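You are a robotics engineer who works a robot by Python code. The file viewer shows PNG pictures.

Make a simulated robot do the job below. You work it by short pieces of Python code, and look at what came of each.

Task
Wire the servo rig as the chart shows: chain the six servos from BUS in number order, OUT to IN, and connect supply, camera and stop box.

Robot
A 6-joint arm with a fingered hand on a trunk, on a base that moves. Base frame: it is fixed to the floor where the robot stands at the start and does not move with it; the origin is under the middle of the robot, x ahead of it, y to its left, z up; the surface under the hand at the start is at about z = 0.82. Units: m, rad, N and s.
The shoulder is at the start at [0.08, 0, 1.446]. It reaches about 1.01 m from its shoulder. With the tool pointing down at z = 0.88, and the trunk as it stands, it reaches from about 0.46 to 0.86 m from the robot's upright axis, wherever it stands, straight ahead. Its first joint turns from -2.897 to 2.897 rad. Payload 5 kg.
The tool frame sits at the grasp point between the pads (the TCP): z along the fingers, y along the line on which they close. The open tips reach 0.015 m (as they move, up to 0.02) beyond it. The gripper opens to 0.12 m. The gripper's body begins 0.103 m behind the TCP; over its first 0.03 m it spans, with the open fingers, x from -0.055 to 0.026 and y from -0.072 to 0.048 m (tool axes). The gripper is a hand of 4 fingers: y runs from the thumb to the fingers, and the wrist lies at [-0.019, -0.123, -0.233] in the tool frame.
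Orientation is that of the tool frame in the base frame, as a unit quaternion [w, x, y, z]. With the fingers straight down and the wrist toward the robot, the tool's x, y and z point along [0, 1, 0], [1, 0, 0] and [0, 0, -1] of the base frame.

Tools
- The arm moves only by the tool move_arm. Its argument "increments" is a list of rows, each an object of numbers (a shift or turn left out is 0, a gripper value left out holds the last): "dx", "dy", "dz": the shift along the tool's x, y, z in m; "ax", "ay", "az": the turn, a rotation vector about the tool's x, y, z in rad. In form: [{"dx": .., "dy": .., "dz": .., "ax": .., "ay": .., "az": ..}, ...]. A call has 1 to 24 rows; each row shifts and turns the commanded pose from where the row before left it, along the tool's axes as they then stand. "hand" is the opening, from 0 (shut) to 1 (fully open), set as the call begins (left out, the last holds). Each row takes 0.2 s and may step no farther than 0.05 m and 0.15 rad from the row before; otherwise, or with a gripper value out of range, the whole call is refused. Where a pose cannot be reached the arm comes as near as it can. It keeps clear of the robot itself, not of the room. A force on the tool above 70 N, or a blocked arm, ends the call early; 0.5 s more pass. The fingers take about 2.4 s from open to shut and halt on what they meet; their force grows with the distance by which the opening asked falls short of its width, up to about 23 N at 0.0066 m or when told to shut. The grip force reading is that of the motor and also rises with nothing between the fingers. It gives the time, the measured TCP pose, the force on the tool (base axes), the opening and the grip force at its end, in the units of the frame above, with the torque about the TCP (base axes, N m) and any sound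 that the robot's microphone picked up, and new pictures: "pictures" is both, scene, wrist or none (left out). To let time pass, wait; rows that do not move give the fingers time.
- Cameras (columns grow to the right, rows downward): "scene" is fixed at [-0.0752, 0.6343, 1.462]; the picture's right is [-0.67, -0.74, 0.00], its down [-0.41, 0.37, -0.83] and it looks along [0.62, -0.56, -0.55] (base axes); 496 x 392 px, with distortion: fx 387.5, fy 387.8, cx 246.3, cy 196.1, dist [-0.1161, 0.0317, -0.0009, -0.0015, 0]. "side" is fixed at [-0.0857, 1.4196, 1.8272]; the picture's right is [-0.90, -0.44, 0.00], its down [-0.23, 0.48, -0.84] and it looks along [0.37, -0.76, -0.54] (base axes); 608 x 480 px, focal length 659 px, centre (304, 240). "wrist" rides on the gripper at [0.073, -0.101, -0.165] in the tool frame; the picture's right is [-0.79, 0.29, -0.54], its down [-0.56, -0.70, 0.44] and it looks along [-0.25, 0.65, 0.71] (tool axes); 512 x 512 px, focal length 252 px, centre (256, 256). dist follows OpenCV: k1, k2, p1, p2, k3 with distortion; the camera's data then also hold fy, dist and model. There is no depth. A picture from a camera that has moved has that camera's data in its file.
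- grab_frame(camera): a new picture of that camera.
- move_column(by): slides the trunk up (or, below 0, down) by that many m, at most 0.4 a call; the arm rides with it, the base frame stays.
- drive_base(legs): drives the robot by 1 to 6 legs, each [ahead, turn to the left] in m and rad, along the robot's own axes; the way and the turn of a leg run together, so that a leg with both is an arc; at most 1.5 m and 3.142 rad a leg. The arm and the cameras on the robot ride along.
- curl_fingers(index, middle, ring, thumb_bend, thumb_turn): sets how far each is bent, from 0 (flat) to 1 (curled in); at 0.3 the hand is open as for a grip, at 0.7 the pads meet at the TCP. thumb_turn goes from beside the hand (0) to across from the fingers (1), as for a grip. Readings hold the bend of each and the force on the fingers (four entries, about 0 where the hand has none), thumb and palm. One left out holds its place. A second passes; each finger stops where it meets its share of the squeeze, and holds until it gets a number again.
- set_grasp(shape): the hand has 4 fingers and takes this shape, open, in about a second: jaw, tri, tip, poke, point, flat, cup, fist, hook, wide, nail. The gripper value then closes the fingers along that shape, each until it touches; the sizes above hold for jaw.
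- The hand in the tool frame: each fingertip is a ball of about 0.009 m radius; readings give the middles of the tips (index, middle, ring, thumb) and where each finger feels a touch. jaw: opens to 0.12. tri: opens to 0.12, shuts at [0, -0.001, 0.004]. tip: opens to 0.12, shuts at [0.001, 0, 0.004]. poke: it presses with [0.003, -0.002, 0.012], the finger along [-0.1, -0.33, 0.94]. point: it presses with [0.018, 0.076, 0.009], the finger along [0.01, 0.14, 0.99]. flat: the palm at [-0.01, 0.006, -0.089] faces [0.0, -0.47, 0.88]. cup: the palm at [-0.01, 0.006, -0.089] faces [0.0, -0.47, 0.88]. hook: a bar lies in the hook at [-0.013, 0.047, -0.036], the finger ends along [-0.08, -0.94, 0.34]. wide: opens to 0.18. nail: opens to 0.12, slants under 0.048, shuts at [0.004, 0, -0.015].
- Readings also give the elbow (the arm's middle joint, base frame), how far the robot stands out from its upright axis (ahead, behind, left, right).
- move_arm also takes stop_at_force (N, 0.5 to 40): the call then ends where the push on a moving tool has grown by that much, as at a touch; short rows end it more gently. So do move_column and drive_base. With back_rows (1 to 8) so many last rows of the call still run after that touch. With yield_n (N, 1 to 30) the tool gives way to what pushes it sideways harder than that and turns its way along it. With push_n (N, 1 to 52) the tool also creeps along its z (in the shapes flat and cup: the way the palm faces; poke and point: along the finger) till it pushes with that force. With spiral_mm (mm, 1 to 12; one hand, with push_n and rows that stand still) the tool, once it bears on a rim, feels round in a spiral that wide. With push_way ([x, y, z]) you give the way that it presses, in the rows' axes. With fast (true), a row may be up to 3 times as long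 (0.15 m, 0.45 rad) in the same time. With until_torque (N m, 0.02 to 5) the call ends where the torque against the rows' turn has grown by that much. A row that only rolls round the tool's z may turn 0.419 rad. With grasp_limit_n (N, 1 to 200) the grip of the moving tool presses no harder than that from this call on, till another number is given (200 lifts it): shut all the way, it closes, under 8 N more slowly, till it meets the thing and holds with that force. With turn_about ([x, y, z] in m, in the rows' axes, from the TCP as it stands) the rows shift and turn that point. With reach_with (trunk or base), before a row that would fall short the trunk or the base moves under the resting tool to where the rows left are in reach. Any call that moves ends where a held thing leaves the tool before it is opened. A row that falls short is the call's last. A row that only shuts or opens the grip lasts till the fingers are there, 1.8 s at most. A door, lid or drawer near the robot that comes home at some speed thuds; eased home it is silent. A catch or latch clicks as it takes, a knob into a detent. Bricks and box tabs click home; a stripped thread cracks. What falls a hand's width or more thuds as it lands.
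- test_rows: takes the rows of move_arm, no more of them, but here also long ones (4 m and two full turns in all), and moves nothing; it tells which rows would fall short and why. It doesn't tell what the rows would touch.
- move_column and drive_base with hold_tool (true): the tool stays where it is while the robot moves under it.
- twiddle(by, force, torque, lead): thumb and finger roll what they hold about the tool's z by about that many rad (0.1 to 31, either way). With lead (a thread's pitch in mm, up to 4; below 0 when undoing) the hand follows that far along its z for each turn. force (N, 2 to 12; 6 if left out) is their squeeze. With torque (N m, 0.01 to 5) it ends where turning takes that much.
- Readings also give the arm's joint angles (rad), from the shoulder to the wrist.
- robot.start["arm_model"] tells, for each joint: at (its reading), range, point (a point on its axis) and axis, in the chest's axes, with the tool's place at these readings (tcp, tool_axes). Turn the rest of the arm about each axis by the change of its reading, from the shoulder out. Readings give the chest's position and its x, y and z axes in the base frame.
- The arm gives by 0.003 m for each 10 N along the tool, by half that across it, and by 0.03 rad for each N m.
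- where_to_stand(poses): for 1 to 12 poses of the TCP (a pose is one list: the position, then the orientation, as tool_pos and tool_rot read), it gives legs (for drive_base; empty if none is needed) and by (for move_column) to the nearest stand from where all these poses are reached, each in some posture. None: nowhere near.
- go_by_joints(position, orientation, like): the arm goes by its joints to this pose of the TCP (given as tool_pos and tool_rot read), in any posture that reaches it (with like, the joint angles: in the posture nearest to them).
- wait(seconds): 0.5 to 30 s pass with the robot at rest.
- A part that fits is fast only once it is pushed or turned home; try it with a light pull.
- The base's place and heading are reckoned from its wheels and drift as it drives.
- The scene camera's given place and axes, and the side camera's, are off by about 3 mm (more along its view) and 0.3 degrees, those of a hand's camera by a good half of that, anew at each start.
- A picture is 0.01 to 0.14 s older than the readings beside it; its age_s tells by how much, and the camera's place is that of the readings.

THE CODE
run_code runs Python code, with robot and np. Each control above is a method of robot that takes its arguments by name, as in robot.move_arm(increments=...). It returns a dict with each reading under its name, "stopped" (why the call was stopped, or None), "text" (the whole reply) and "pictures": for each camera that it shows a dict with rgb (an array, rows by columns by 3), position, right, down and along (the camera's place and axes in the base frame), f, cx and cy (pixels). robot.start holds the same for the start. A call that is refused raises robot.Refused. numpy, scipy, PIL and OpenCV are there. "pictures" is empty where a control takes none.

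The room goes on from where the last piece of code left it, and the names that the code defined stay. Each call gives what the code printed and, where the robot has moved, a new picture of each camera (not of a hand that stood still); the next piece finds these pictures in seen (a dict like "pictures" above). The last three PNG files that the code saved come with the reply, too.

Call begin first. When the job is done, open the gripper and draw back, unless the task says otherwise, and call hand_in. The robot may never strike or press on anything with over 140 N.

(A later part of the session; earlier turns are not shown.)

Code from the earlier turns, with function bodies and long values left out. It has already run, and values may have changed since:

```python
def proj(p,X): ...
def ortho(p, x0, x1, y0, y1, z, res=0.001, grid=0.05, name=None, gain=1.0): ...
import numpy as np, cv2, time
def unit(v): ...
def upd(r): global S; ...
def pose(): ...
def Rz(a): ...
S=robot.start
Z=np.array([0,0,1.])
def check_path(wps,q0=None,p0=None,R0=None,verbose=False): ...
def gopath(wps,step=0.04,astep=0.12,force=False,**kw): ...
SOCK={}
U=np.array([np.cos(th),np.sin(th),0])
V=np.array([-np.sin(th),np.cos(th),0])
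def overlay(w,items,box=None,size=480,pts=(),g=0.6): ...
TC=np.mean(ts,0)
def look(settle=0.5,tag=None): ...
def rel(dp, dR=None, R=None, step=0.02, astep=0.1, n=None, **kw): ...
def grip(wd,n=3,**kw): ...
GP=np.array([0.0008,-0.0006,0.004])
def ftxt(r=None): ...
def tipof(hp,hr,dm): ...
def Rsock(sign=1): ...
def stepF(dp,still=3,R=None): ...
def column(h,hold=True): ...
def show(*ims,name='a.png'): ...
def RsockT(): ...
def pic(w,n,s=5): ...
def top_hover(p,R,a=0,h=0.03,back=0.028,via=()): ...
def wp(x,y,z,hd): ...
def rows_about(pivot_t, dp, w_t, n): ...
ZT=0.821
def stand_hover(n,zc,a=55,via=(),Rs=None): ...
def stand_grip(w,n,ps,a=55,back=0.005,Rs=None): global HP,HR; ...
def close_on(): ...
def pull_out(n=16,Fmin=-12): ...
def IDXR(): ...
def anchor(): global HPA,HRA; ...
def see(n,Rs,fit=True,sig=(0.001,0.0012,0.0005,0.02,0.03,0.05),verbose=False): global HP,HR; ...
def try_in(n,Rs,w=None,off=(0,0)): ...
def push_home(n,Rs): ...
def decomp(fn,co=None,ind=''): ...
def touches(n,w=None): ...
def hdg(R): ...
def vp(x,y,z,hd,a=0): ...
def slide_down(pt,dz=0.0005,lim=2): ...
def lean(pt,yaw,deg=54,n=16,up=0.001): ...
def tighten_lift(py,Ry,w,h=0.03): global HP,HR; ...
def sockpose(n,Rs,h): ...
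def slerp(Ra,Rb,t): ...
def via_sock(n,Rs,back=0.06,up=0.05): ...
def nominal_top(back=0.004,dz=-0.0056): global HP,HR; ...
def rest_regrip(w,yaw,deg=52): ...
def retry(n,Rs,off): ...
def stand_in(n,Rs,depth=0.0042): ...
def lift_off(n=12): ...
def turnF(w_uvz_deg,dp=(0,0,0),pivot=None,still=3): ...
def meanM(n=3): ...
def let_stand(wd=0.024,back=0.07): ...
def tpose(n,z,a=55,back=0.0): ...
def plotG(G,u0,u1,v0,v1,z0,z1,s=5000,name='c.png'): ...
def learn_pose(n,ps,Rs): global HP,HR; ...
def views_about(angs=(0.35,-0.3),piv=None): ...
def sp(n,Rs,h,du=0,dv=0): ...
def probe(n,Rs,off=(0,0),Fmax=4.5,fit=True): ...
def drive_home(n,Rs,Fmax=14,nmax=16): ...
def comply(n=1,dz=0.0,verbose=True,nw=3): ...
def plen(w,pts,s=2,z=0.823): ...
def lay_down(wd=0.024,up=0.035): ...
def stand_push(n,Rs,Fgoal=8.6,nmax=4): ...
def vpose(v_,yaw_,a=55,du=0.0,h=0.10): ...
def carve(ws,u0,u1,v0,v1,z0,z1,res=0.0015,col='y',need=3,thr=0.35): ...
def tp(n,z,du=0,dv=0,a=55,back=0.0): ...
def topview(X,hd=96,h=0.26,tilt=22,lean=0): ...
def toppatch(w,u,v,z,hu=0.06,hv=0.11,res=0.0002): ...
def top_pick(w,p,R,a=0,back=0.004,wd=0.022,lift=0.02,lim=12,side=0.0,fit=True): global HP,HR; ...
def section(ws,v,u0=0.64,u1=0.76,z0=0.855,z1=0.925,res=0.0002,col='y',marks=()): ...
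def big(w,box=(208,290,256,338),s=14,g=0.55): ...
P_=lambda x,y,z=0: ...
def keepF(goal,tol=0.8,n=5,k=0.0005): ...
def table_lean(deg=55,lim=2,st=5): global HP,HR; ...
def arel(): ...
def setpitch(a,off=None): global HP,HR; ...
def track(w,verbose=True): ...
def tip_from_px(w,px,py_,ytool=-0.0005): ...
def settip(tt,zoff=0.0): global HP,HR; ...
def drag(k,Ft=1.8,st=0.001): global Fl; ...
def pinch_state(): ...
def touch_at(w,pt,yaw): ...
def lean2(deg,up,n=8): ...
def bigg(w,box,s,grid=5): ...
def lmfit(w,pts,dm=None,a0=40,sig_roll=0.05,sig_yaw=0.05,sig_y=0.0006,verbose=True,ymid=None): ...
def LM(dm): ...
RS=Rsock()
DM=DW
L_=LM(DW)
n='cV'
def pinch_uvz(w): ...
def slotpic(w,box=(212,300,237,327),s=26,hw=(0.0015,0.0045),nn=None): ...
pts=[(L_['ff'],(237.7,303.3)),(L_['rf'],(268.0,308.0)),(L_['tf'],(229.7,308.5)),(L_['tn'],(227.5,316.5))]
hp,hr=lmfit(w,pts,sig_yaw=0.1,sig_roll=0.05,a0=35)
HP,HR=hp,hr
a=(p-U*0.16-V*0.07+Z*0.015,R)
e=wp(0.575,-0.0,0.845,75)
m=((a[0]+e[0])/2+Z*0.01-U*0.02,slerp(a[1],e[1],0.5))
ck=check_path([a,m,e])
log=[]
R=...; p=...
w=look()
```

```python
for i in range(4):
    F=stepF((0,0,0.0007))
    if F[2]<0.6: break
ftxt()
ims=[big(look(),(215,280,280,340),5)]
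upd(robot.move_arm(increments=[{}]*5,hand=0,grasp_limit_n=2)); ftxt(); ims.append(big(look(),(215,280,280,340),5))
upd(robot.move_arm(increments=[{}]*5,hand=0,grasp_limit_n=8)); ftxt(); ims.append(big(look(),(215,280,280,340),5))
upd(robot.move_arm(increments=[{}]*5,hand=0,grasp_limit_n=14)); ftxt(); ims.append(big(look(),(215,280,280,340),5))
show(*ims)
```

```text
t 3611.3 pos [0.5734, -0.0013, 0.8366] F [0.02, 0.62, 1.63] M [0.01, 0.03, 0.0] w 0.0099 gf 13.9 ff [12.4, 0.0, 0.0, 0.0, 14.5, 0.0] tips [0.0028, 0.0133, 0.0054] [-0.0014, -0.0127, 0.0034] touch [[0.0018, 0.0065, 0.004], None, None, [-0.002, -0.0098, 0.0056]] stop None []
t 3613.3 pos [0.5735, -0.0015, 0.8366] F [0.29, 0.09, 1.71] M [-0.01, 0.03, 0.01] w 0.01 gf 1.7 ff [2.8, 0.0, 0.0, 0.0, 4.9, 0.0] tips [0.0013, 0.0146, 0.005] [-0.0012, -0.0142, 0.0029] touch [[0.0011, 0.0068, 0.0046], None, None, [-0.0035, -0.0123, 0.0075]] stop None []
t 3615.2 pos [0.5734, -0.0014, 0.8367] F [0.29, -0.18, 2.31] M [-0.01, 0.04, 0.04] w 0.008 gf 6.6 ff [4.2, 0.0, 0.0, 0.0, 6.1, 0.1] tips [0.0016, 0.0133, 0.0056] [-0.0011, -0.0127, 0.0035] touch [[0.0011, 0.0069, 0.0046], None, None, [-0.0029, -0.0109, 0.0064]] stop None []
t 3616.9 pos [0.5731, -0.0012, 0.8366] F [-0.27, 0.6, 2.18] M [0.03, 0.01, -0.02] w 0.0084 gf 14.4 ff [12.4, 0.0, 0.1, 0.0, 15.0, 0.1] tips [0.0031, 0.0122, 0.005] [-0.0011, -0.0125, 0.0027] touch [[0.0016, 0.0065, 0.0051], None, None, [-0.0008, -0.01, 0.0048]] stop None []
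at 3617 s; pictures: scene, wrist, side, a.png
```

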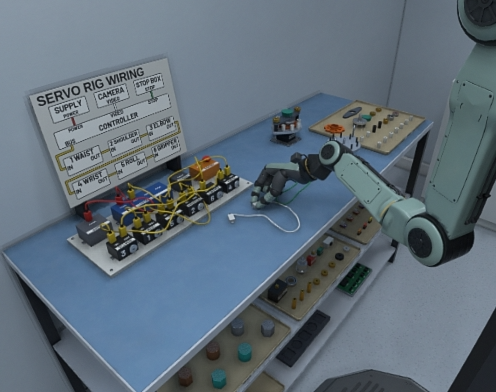

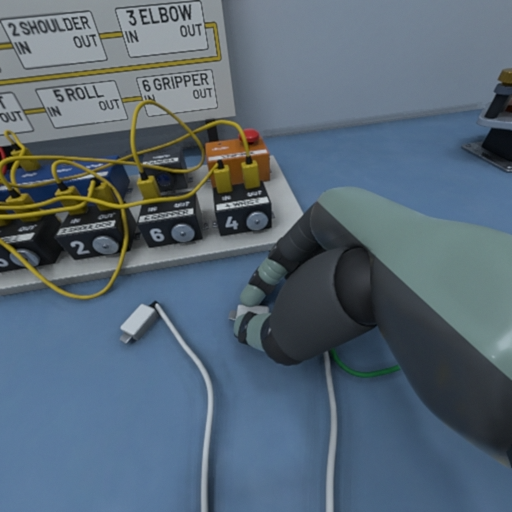

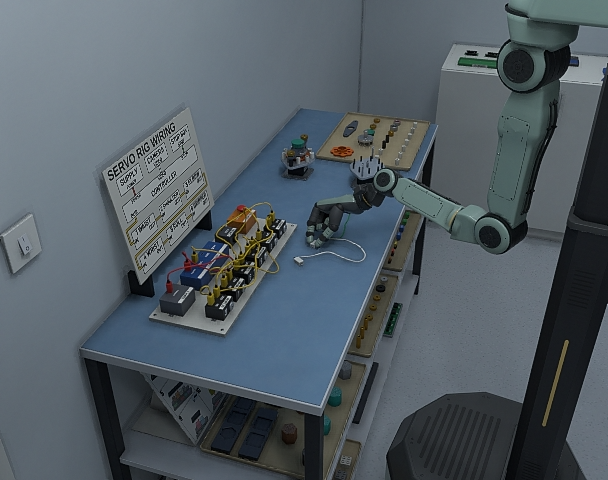

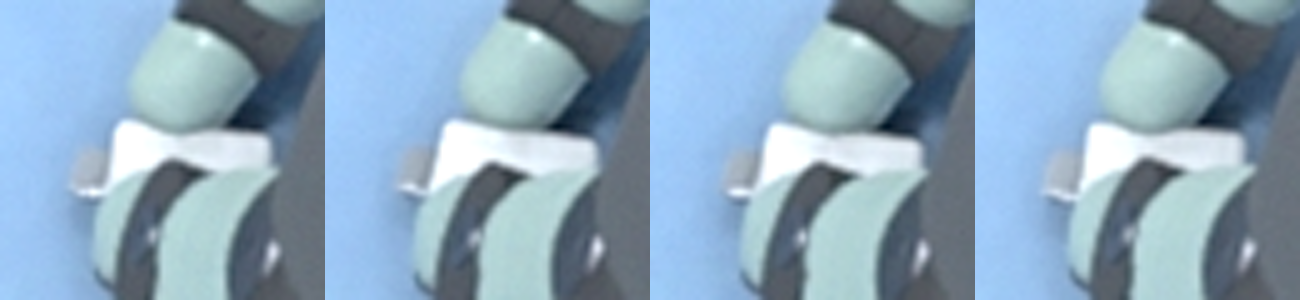

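```python
stepF((0,0,0.002))
grip(0.024,4)
rel([0,0,0.03],step=0.006); ftxt()
p,R=pose()
if p[2]<0.86: rel([0,0,0.868-p[2]],step=0.006)
column(0.05)
w,p1,R1,im=top_hover(np.array([0.574,0.003,0.8267]),Rz(np.radians(72)),via=[vp(0.565,-0.02,0.88,72,15)])
show(im,w['rgb'])
```

```text
t 3621.7 pos [0.5734, -0.0025, 0.8667] F [-0.6, -0.6, -0.2] M [0.02, -0.01, 0.05] w 0.0235 gf 0.1 ff [0.1, 0.0, 0.0, 0.1, 0.1, 0.0] tips [0.0013, 0.0209, 0.0054] [-0.0007, -0.0216, 0.0035] touch None stop None []
plug [ 0.5753 -0.0012  0.8267] [78.5 -0.   0. ] moved 4.4 cost 83
at 3626 s; pictures: scene, wrist, side, a.png
```

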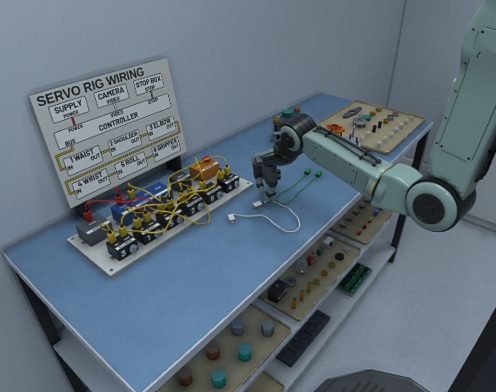

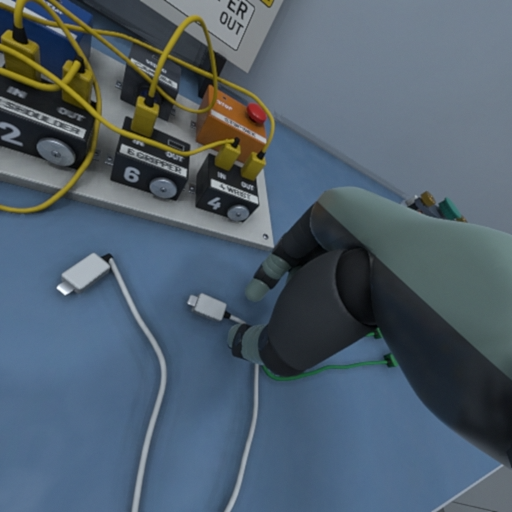

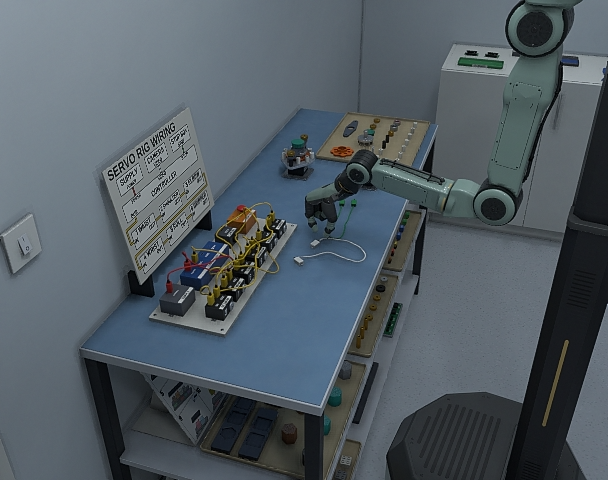

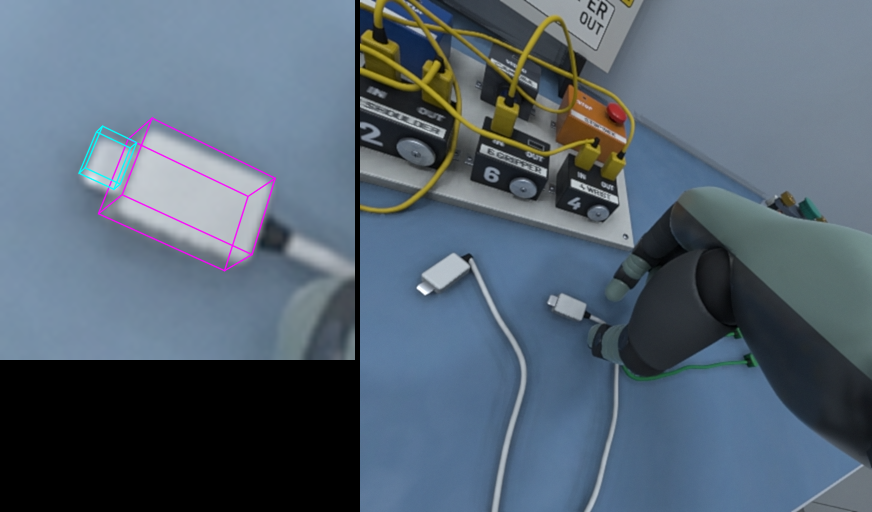

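```python
def gstate(tag=''):
    ft=np.array(S['fingertips']); to=None
    for k in S:
        if 'touch' in k: to=S[k]
    s='%s w %.4f gf %.1f ff %.1f/%.1f tips %.1f'%(tag,S['gripper_width'],S['gripper_force'],S['finger forces'][0],S['finger forces'][4],np.linalg.norm(ft[0]-ft[3])*1000)
    if to and to[0] is not None and to[3] is not None:
        a=np.array(to[0]); b=np.array(to[3])
        s+=' idx %s thb %s sep %.1f'%(((a-ft[0])*1000).round(1),((b-ft[3])*1000).round(1),np.linalg.norm(a-b)*1000)
    print(s)
R1=Rz(np.radians(80)); 
w,im=top_pick(w,p1,R1,back=0.0035,fit=False,lift=0.025); gstate('top')
gopath([wp(0.61,-0.05,0.856,68),wp(0.645,-0.085,0.858,53)],step=0.012,astep=0.1,stop_at_force=2.5)
w=look()
im2=ortho(w,0.64,0.69,-0.09,-0.04,0.8337,0.00014,grid=0.01,gain=1.3)
show(im,im2)
```

```text
plug centre from pinch [ 2.8 -0.8 -4.6] pinch height 10.3 ff [3.0, 0.0, 0.0, 0.0, 0.0, 0.0]
t 3637.2 pos [0.5749, -0.0052, 0.8577] F [0.4, 0.3, -0.28] M [0.01, -0.01, 0.03] w 0.0123 gf 12.1 ff [11.4, 0.0, 0.0, 0.0, 11.4, 0.0] tips [0.0022, 0.0139, 0.0056] [-0.0002, -0.0158, 0.0035] touch [[0.0025, 0.0077, 0.0054], None, None, [0.0002, -0.0081, 0.0034]] stop None []
top w 0.0123 gf 12.1 ff 11.4/11.4 tips 29.9 idx [ 0.3 -6.2 -0.2] thb [ 0.4  7.7 -0.1] sep 16.1
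at 3642 s; pictures: scene, wrist, side, a.png
```

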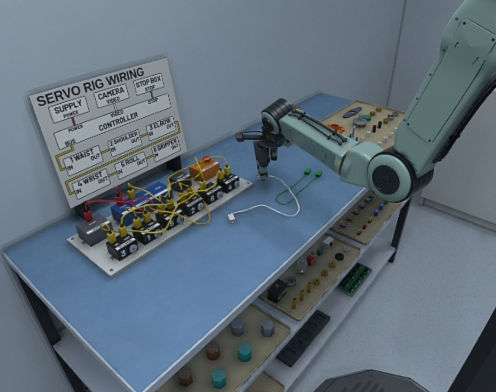

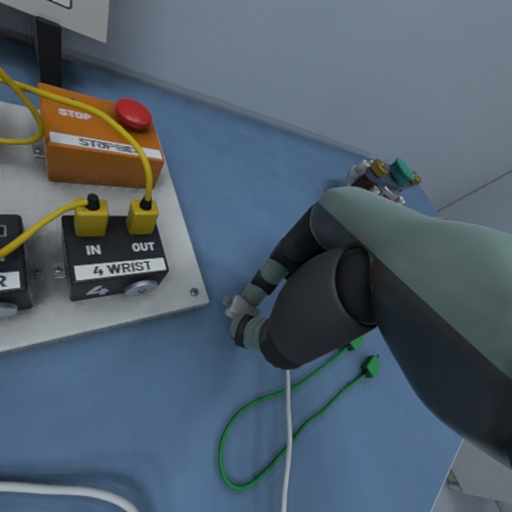

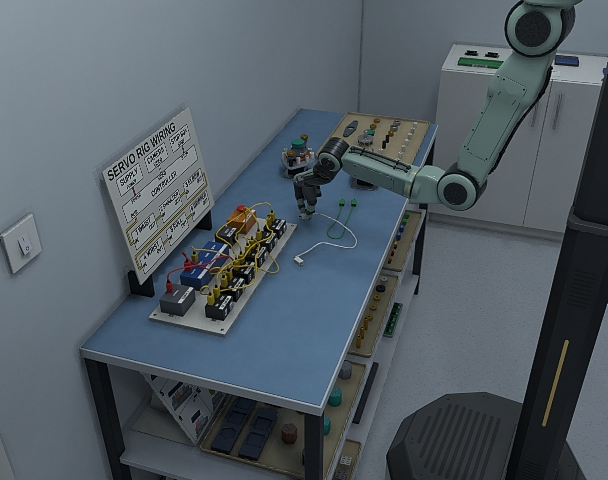

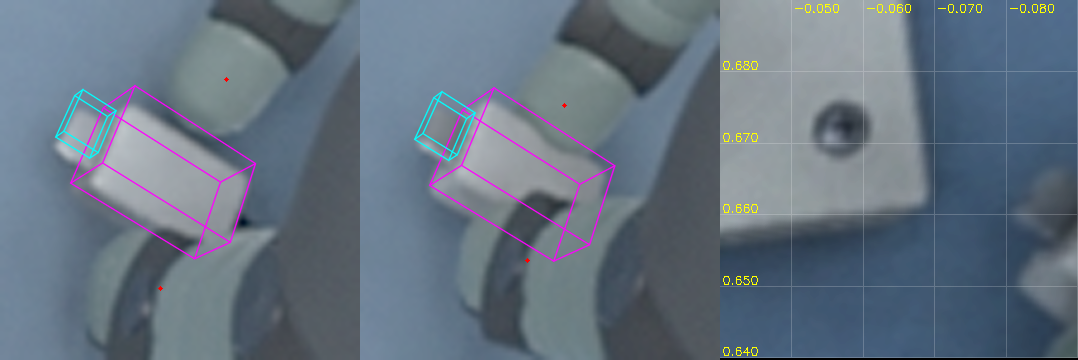

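```python
HP=HP+np.array([0,-0.0008,0])
CORNER=np.array([0.6617,-0.0692,0.8337])
column(0.08)
w=look()
off=HR.T@(HP-GP); print(off)
yaw=np.radians(52.7); d_=Rz(yaw)[:,0]
pt=CORNER+d_*(0.004+off[0])+Z*0.00575
w=touch_at(w,pt,yaw); gstate('set')
slide_down(pt); gstate('slid')
w=look(); ims=[big(w,(205,275,285,355),4.5)]
w=lean2(26,0.0); gstate('lean1'); ims.append(big(w,(205,275,285,355),4.5))
w=lean2(25,-0.0005); gstate('lean2'); ims.append(big(w,(205,275,285,355),4.5))
ims.append(overlay(w,[(pt,Rz(yaw),DM)],(205,275,285,355),size=360))
show(*ims)
```

```text
[ 0.0028  0.0005 -0.0046]
set down at [-0.1 -0.6 -0.6] [10.8, 0.0, 0.0, 0.0, 10.6, 0.0]
set w 0.0120 gf 12.0 ff 10.8/10.6 tips 29.8 idx [-0.7 -5.9 -0.6] thb [-1.6  7.5 -0.8] sep 16.5
slide 0.9/4.0 1.8/3.3 0.7/3.7 1.8/1.6 pinch over centre 0.6 [2.1, 0.0, 0.1, 0.1, 1.8, 0.0]
slid w 0.0147 gf 2.1 ff 2.1/1.8 tips 31.6 idx [ 1.2 -6.4 -0.1] thb [-0.5  8.7  0.5] sep 16.7
t 3658.0 pos [0.6633, -0.0687, 0.8431] F [0.12, -0.13, 0.28] M [0.0, 0.0, -0.04] w 0.015 gf 2.2 ff [1.7, 0.1, 0.0, 0.0, 1.6, 0.0] tips [0.0014, 0.0148, 0.0049] [0.0004, -0.0167, 0.0029] touch [[0.0012, 0.0084, 0.0052], None, None, [0.0001, -0.0084, 0.0023]] stop None []
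lean1 w 0.0150 gf 2.2 ff 1.7/1.6 tips 31.6 idx [-0.2 -6.4  0.3] thb [-0.3  8.3 -0.6] sep 17.1
t 3660.6 pos [0.661, -0.0705, 0.8413] F [-0.44, -0.7, 0.09] M [-0.02, 0.0, -0.01] w 0.0149 gf 2.1 ff [1.4, 0.0, 0.1, 0.0, 1.4, 0.1] tips [0.0014, 0.0148, 0.0049] [-0.0003, -0.0163, 0.0028] touch [[0.0015, 0.0088, 0.0037], None, None, [0.0012, -0.0088, 0.0023]] stop None []
lean2 w 0.0149 gf 2.1 ff 1.4/1.4 tips 31.2 idx [ 0.1 -6.  -1.2] thb [ 1.5  7.5 -0.5] sep 17.7
at 3661 s; pictures: scene, wrist, side, a.png
```

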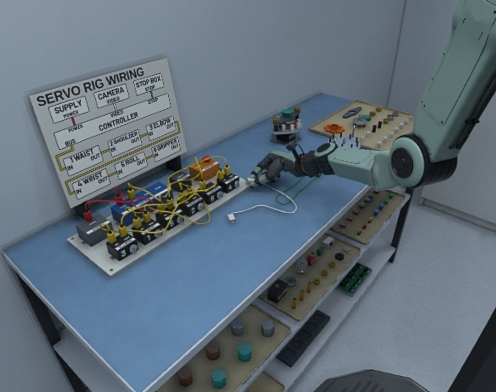

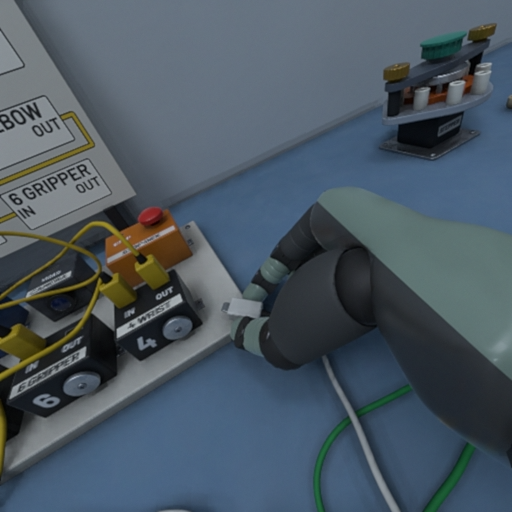

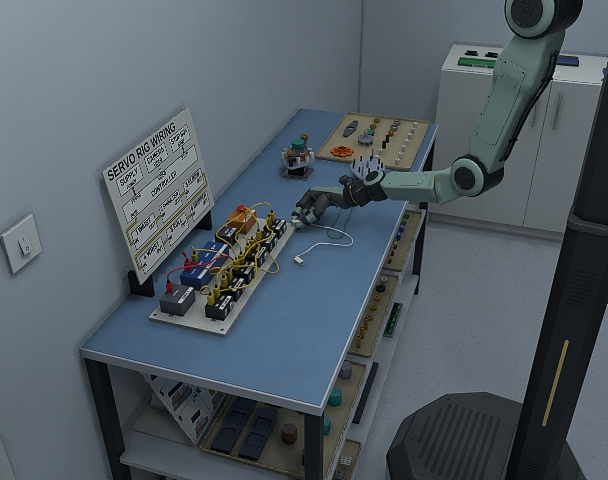

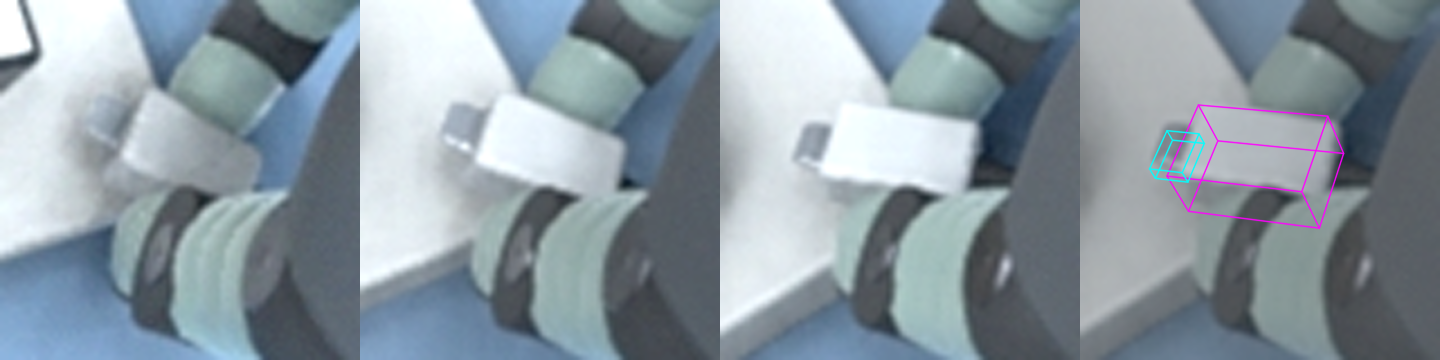

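```python
for i in range(3):
    F=stepF((0,0,-0.0007)); p,R=pose(); print(F.round(1),'pinch over centre %.1f'%(((p+R@GP)[2]-pt[2])*1000))
gstate('pressed')
w=look(); ims=[bigg(w,(210,285,280,335),6)]
for lim in (5,8,11):
    upd(robot.move_arm(increments=[{}]*5,hand=0,grasp_limit_n=lim)); gstate(str(lim))
w=look(); ims.append(bigg(w,(210,285,280,335),6))
rel([0,0,0.03],step=0.006); gstate('lift')
w=look(); ims.append(bigg(w,(210,285,280,335),6))
show(*ims)
```

```text
[ 0.  -0.7 -0.1] pinch over centre -0.2
[0.4 0.4 0.8] pinch over centre -1.8
[ 0.  -0.   1.1] pinch over centre -3.6
pressed w 0.0149 gf 2.1 ff 1.5/1.3 tips 31.2 idx [-0.6 -7.3  1.2] thb [1.4 9.2 0.3] sep 14.9
5 w 0.0109 gf 4.6 ff 4.7/3.8 tips 29.0 idx [ 0.1 -5.7  1.2] thb [1.1 6.3 0.2] sep 17.1
8 w 0.0125 gf 7.8 ff 7.6/6.3 tips 30.1 idx [-0.8 -5.4  0.7] thb [0.2 8.2 0.1] sep 16.6
11 w 0.0124 gf 11.4 ff 10.4/8.8 tips 27.7 idx [-0.3 -4.8  0.2] thb [ 2.   5.  -1.2] sep 18.0
lift w 0.0124 gf 11.1 ff 9.2/9.3 tips 27.7 idx [ 0.3 -5.9 -0.7] thb [ 0.9  5.7 -0.3] sep 16.1
at 3670 s; pictures: scene, wrist, side, a.png
```

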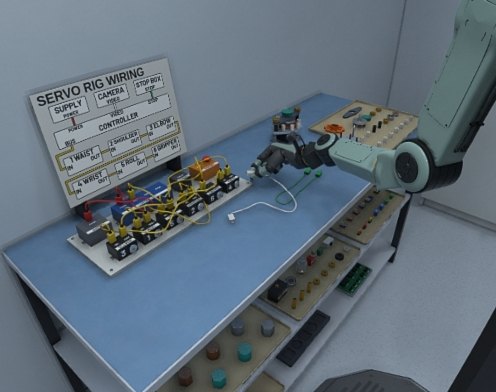

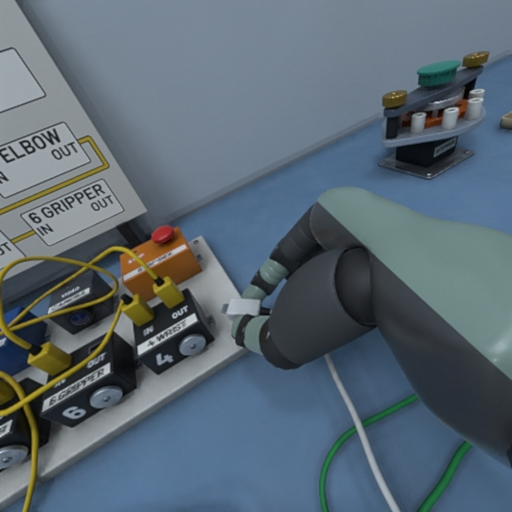

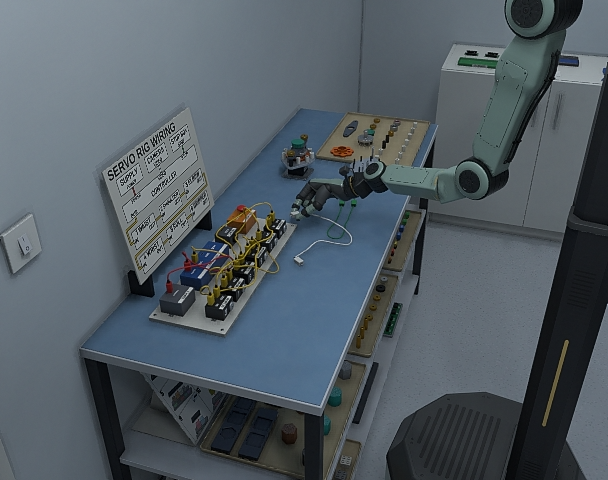

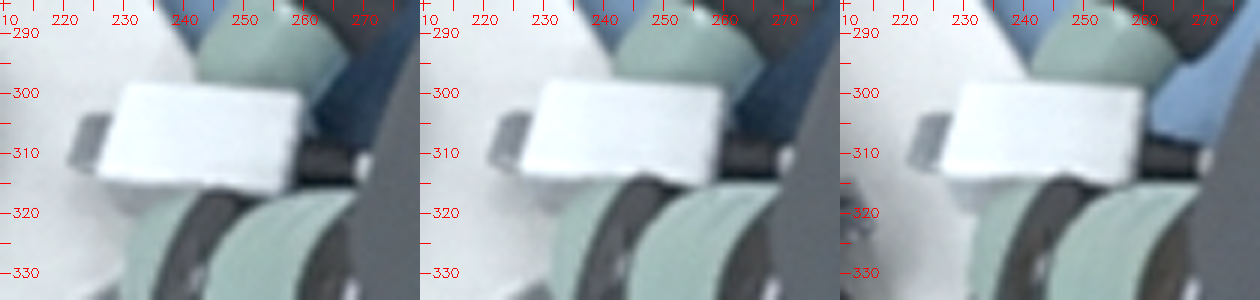

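```python
show(bigg(w,(212,288,272,328),19))
```

```text
at 3670 s; pictures: a.png
```

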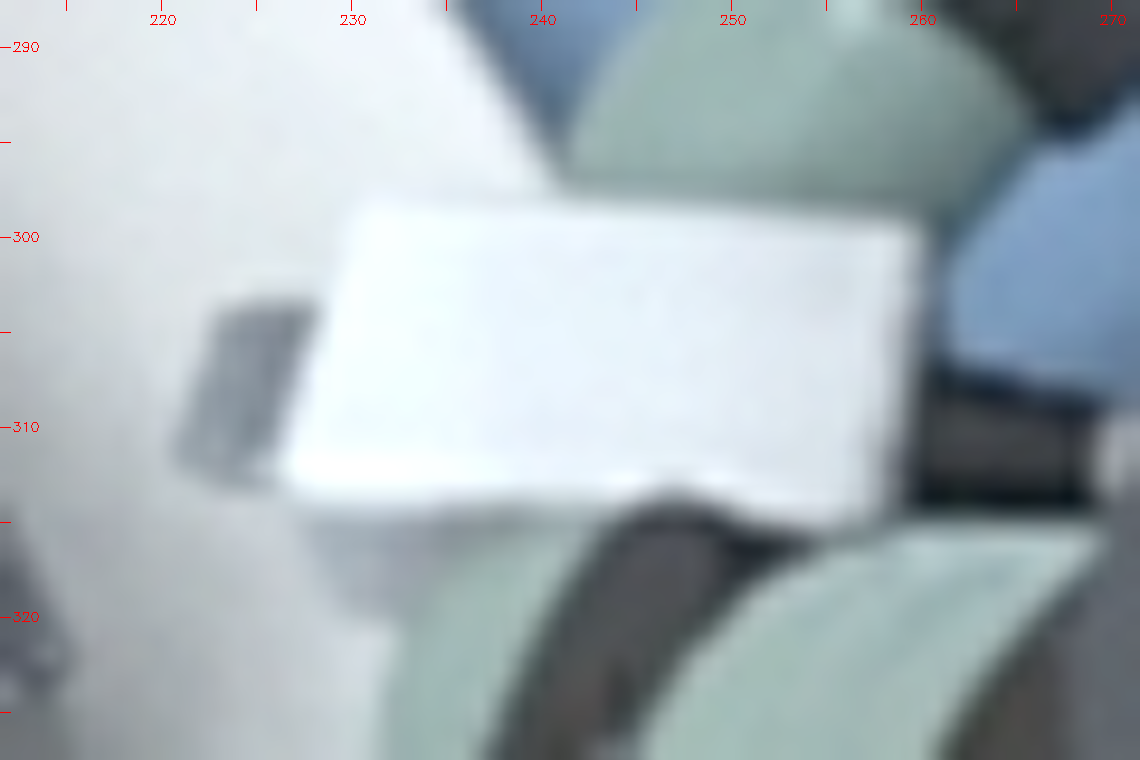

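```python
ftxt()
pts=[(L_['ff'],(230.0,297.5)),(L_['fn'],(225.5,314.3)),(L_['rf'],(260.6,298.8)),(L_['rn'],(257.8,315.8)),(L_['fnb'],(229.7,320.3)),(L_['tf'],(223.0,303.4)),(L_['tn'],(220.2,311.8))]
for ym in (None,-0.001,-0.002):
    hp,hr=lmfit(w,pts,sig_yaw=0.08,sig_roll=0.08,a0=48,ymid=ym,sig_y=0.0003)
    print('  from GP',(hr.T@(hp-GP)*1000).round(1),'tip',(tipof(hp,hr,DM)*1000).round(1))
hp,hr=lmfit(w,pts,sig_yaw=0.08,sig_roll=0.08,a0=48,ymid=-0.001,sig_y=0.02)
print('  from GP',(hr.T@(hp-GP)*1000).round(1))
```

```text
t 3669.6 pos [0.6619, -0.0695, 0.8679] F [-0.22, 0.27, -0.52] M [0.01, 0.0, 0.02] w 0.0124 gf 10.7 ff [9.4, 0.0, 0.0, 0.1, 9.3, 0.1] tips [0.0022, 0.0141, 0.0054] [-0.0002, -0.0135, 0.0041] touch [[0.0012, 0.0072, 0.0039], None, None, [0.0008, -0.008, 0.0027]] stop None []
centre from tips-mid [ 3.2 -0.1  0.8] a_rel 45.2 roll -3.6 yaw 6.4 res px [ 0.3 -0.3  0.1 -0.2  0.1 -0.3 -0.3  0.2 -0.2  0.6 -0.1 -0.3  0.1  0.4]
  from GP [ 3.8 -1.   0.4] tip [17.6 -2.2 20.3]
centre from tips-mid [ 2.2 -0.2  2.9] a_rel 46.1 roll -3.4 yaw 5.9 res px [ 0.3 -0.4 -0.1 -0.2  0.4 -0.4 -0.3  0.3 -0.2  0.8 -0.1 -0.3 -0.   0.5]
  from GP [2.9 0.2 2.5] tip [18.1 -3.2 18.5]
centre from tips-mid [ 1.4 -0.2  4.3] a_rel 46.7 roll -3.1 yaw 5.4 res px [ 0.3 -0.5 -0.2 -0.2  0.5 -0.5 -0.3  0.3 -0.2  0.9 -0.  -0.3 -0.1  0.5]
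  from GP [2.2 1.1 4.1] tip [18.5 -4.  17.1]
centre from tips-mid [ 3.7 -2.4 -1.1] a_rel 44.3 roll -3.7 yaw 6.9 res px [ 0.3 -0.2  0.3 -0.3 -0.1 -0.2 -0.3  0.2 -0.3  0.4 -0.1 -0.3  0.1  0.4]
  from GP [ 4.5 -2.1 -1.5]
at 3670 s; pictures: none, as the robot has not moved
```

```python
HP,HR=lmfit(w,pts,sig_yaw=0.08,sig_roll=0.08,a0=48,ymid=-0.0008,sig_y=0.0003); anchor(); W_REF=w
n='camV'; RS=Rsock()
a=wp(0.60,-0.04,0.94,70)
e=sp(n,RS,0.12,-0.15,0.0)
m=((a[0]+e[0])/2+Z*0.01,slerp(a[1],e[1],0.5))
column(0.03)
gopath([a,m,e],step=0.025,astep=0.12,stop_at_force=3); gstate()
column(-0.03)
gopath([sp(n,RS,0.11,-0.07,0),sp(n,RS,0.05,-0.025,0),sp(n,RS,0.02,-0.02,0)],step=0.015,astep=0.1,stop_at_force=3); gstate()
w,t,e=see(n,RS,fit=False)
show(pic(w,n,5),w['rgb'])
```

```text
centre from tips-mid [ 2.4 -0.1  2.5] a_rel 45.9 roll -3.4 yaw 5.9 res px [ 0.3 -0.4 -0.  -0.2  0.3 -0.4 -0.3  0.3 -0.2  0.7 -0.1 -0.3 -0.   0.4]
 w 0.0118 gf 11.0 ff 8.8/8.8 tips 29.2 idx [-0.8 -5.1 -0.5] thb [ 0.7  7.7 -0.2] sep 16.4
 w 0.0118 gf 11.1 ff 8.8/8.8 tips 29.2 idx [-0.8 -5.2 -0.1] thb [ 1.4  7.1 -0.7] sep 17.0
tip-socket uvz mm [-18.09  -0.53  19.55] tilt about u,v,z deg [-0.2  0.1  0.3]
at 3693 s; pictures: scene, wrist, side, a.png
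```

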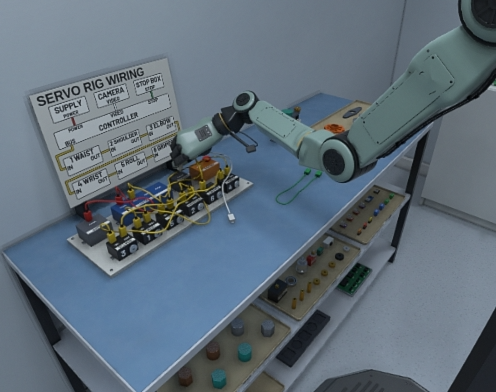

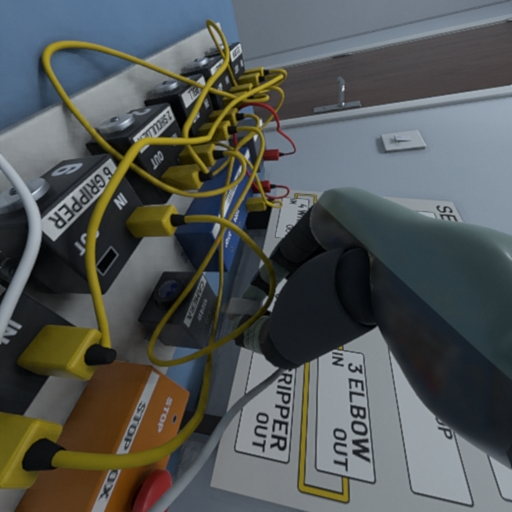

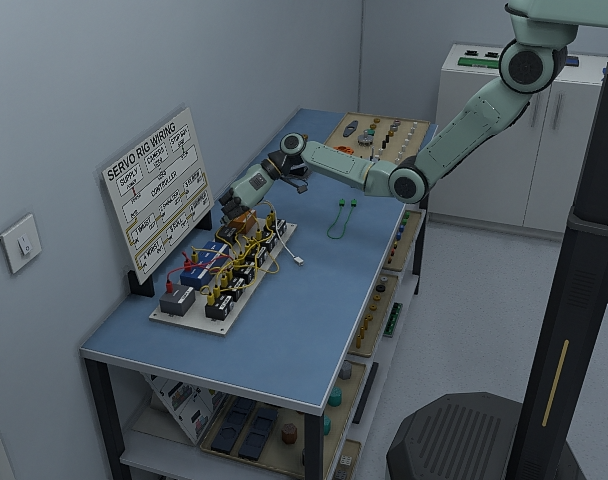

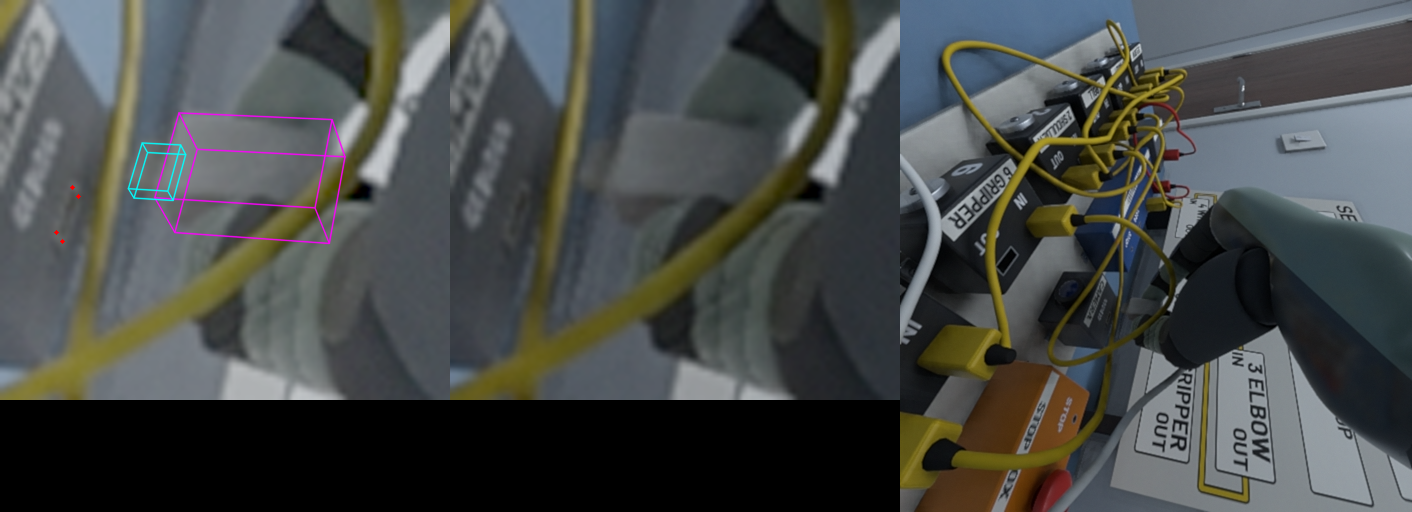

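```python
rel(Z*(0.003-t[2]),step=0.004,stop_at_force=2.5)
w,t,e=see(n,RS,fit=False); ims=[bigg(w,(210,285,275,335),7)]
F0=meanM(2)[0]; print('F0',F0.round(1))
log=[]
for i in range(10):
    F=stepF((0,0,-0.0008)); log.append('%.1f/%.1f'%(F[2],S['tool_pos'][2]*1000%100))
    if F[2]-F0[2]>1.0: break
w,t,e=see(n,RS,fit=False); TZ0=t[2]; ims.append(bigg(w,(210,285,275,335),7)); WT=w
for i in range(3):
    F=stepF((0,0,-0.0008)); log.append('%.1f/%.1f'%(F[2],S['tool_pos'][2]*1000%100))
    if F[2]-F0[2]>4.0: break
print(log); gstate()
w,t,e=see(n,RS,fit=False); ims.append(bigg(w,(210,285,275,335),7))
for i in range(6):
    F=stepF((0,0,0.0007))
    if F[2]-F0[2]<0.4: break
print(F.round(1)); gstate()
show(*ims)
```

```text
tip-socket uvz mm [-19.94   0.19   4.55] tilt about u,v,z deg [-0.2  0.2  0.2]
F0 [-0.2 -0.1  0. ]
tip-socket uvz mm [-19.14   0.25   0.58] tilt about u,v,z deg [-0.1  0.1  0.3]
['-0.1/1.6', '-0.1/1.5', '-0.3/98.7', '0.1/98.5', '1.7/98.1', '2.3/98.1', '3.5/97.3', '3.6/97.1']
 w 0.0132 gf 10.8 ff 10.2/9.8 tips 27.2 idx [-0.3 -4.1  0. ] thb [1.4 6.4 0. ] sep 16.6
tip-socket uvz mm [-20.07   0.28  -0.16] tilt about u,v,z deg [-0.2  0.1  0.3]
[ 0.2 -0.2 -0.2]
 w 0.0136 gf 10.9 ff 9.7/9.8 tips 27.4 idx [-0.7 -4.8 -0.2] thb [ 0.7  6.9 -0.3] sep 15.6
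at 3709 s; pictures: scene, wrist, side, a.png
```

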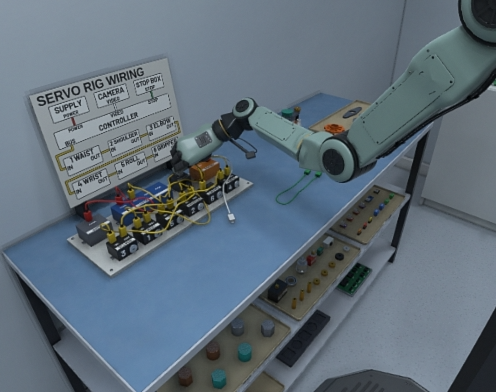

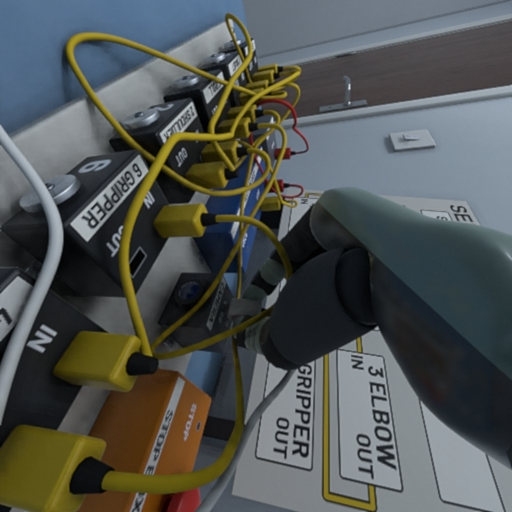

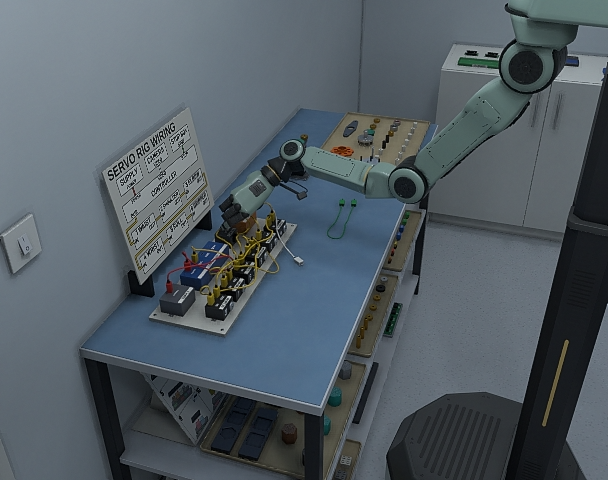

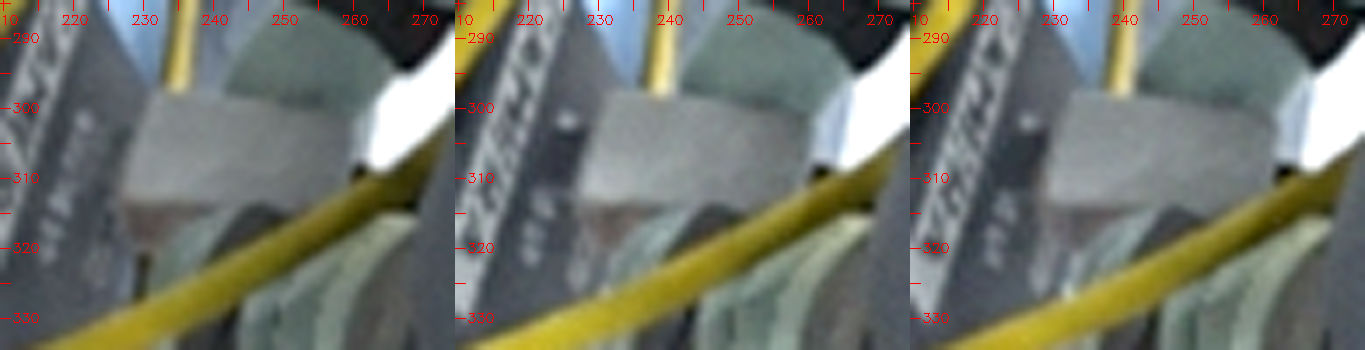

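```python
w,t,e=see(n,RS,fit=False); ims=[big(w,(185,270,275,360),3.8)]
print('free z',t[2],S['tool_pos'][2])
rel(Z*0.016,step=0.004)
rel(U*(0.0145-t@U),step=0.006,stop_at_force=2.5)
w,t,e=see(n,RS,fit=False)
rel(Z*(0.0014-t[2]),step=0.003,stop_at_force=2.0)
w,t,e=see(n,RS,fit=False); ims.append(big(w,(185,270,275,360),3.8))
if abs(t[2]-0.0014)>0.0005: stepF(Z*(0.0014-t[2]))
for k in range(2):
    r=rel(-U*0.0215,step=0.003,stop_at_force=2.0); gstate()
    w,t,e=see(n,RS,fit=False); ims.append(big(w,(185,270,275,360),3.8))
    if r['stopped']: print(r['stopped']); break
show(*ims)
```

```text
tip-socket uvz mm [-17.53   0.79   0.46] tilt about u,v,z deg [-0.2  0.2  0.1]
free z 0.00045773432600126895 0.8967
tip-socket uvz mm [12.25 -0.23 16.91] tilt about u,v,z deg [-0.2  0.2  0.3]
tip-socket uvz mm [14.22 -0.4   0.79] tilt about u,v,z deg [-0.1  0.2  0.2]
 w 0.0137 gf 11.2 ff 9.7/10.1 tips 27.4 idx [-1.  -4.8 -0.2] thb [0.4 6.4 0.5] sep 16.1
tip-socket uvz mm [-7.36  0.33  2.33] tilt about u,v,z deg [-0.2  0.2  0.3]
 w 0.0138 gf 11.0 ff 9.8/9.8 tips 27.4 idx [-0.1 -5.  -0.5] thb [-0.3  5.8 -0.4] sep 16.6
tip-socket uvz mm [-28.61   0.84   2.79] tilt about u,v,z deg [-0.2  0.2  0.2]
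at 3721 s; pictures: scene, wrist, side, a.png
```

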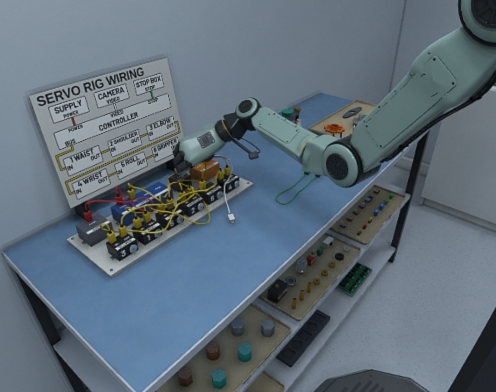

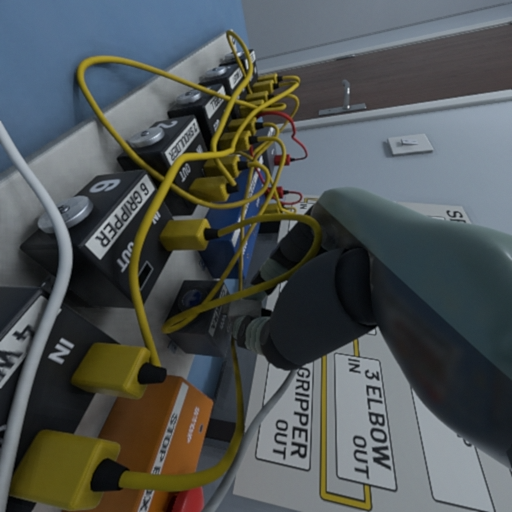

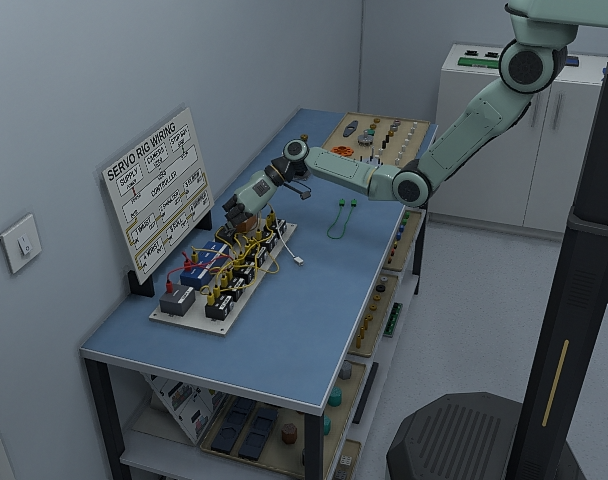

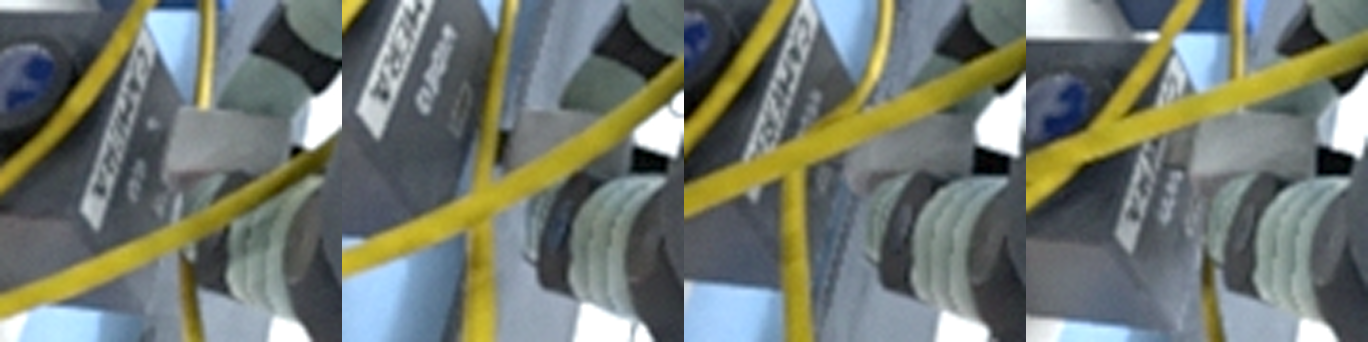

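```python
tip=tipof(HP,HR,DM); ray=unit(tip-TC)
HP=HP+ray*0.0022; anchor()
rel(Z*0.03,step=0.006,stop_at_force=2.5)
rel(Z*0.065,step=0.012,stop_at_force=2.5); gstate()
n='cV'
wps=[sp(n,RS,0.10,0.0,-0.06),sp(n,RS,0.085,0.028,0),sp(n,RS,0.03,0.028,0)]
gopath(wps,step=0.012,astep=0.1,stop_at_force=3); gstate()
w,t,e=see(n,RS,fit=False); ims=[bigg(w,(205,285,275,335),9)]
rel(Z*(0.010-t[2])-V*(t@V),step=0.006,stop_at_force=2.5)
rel(-U*(t@U),step=0.005,stop_at_force=2.5); ftxt()
w,t,e=see(n,RS,fit=False)
print(proj(w,SOCK[n]))
ims.append(bigg(w,(200,285,270,335),9))
show(*ims)
```

```text
w 0.0138 gf 10.9 ff 9.9/9.9 tips 27.4 idx [ 0.  -4.5 -0.8] thb [ 0.3  6.6 -0.5] sep 16.3
 w 0.0138 gf 11.3 ff 9.9/9.9 tips 27.4 idx [-0.8 -4.3  0. ] thb [ 0.6  7.1 -0.5] sep 16.0
tip-socket uvz mm [30.23  0.26 28.3 ] tilt about u,v,z deg [ 0.1 -0.1  0.2]
t 3737.2 pos [0.7882, 0.2323, 0.9093] F [0.4, 0.3, -0.3] M [0.0, -0.05, 0.0] w 0.0138 gf 10.6 ff [9.9, 0.0, 0.1, 0.0, 9.8, 0.0] tips [0.0015, 0.0126, 0.0041] [-0.0003, -0.0147, 0.0032] touch [[0.0013, 0.0086, 0.0045], None, None, [0.0003, -0.0077, 0.0033]] stop None []
tip-socket uvz mm [-1.65 -0.06 10.85] tilt about u,v,z deg [ 0.2 -0.1  0.3]
[210.7931 308.8775]
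at 3738 s; pictures: scene, wrist, side, a.png
```

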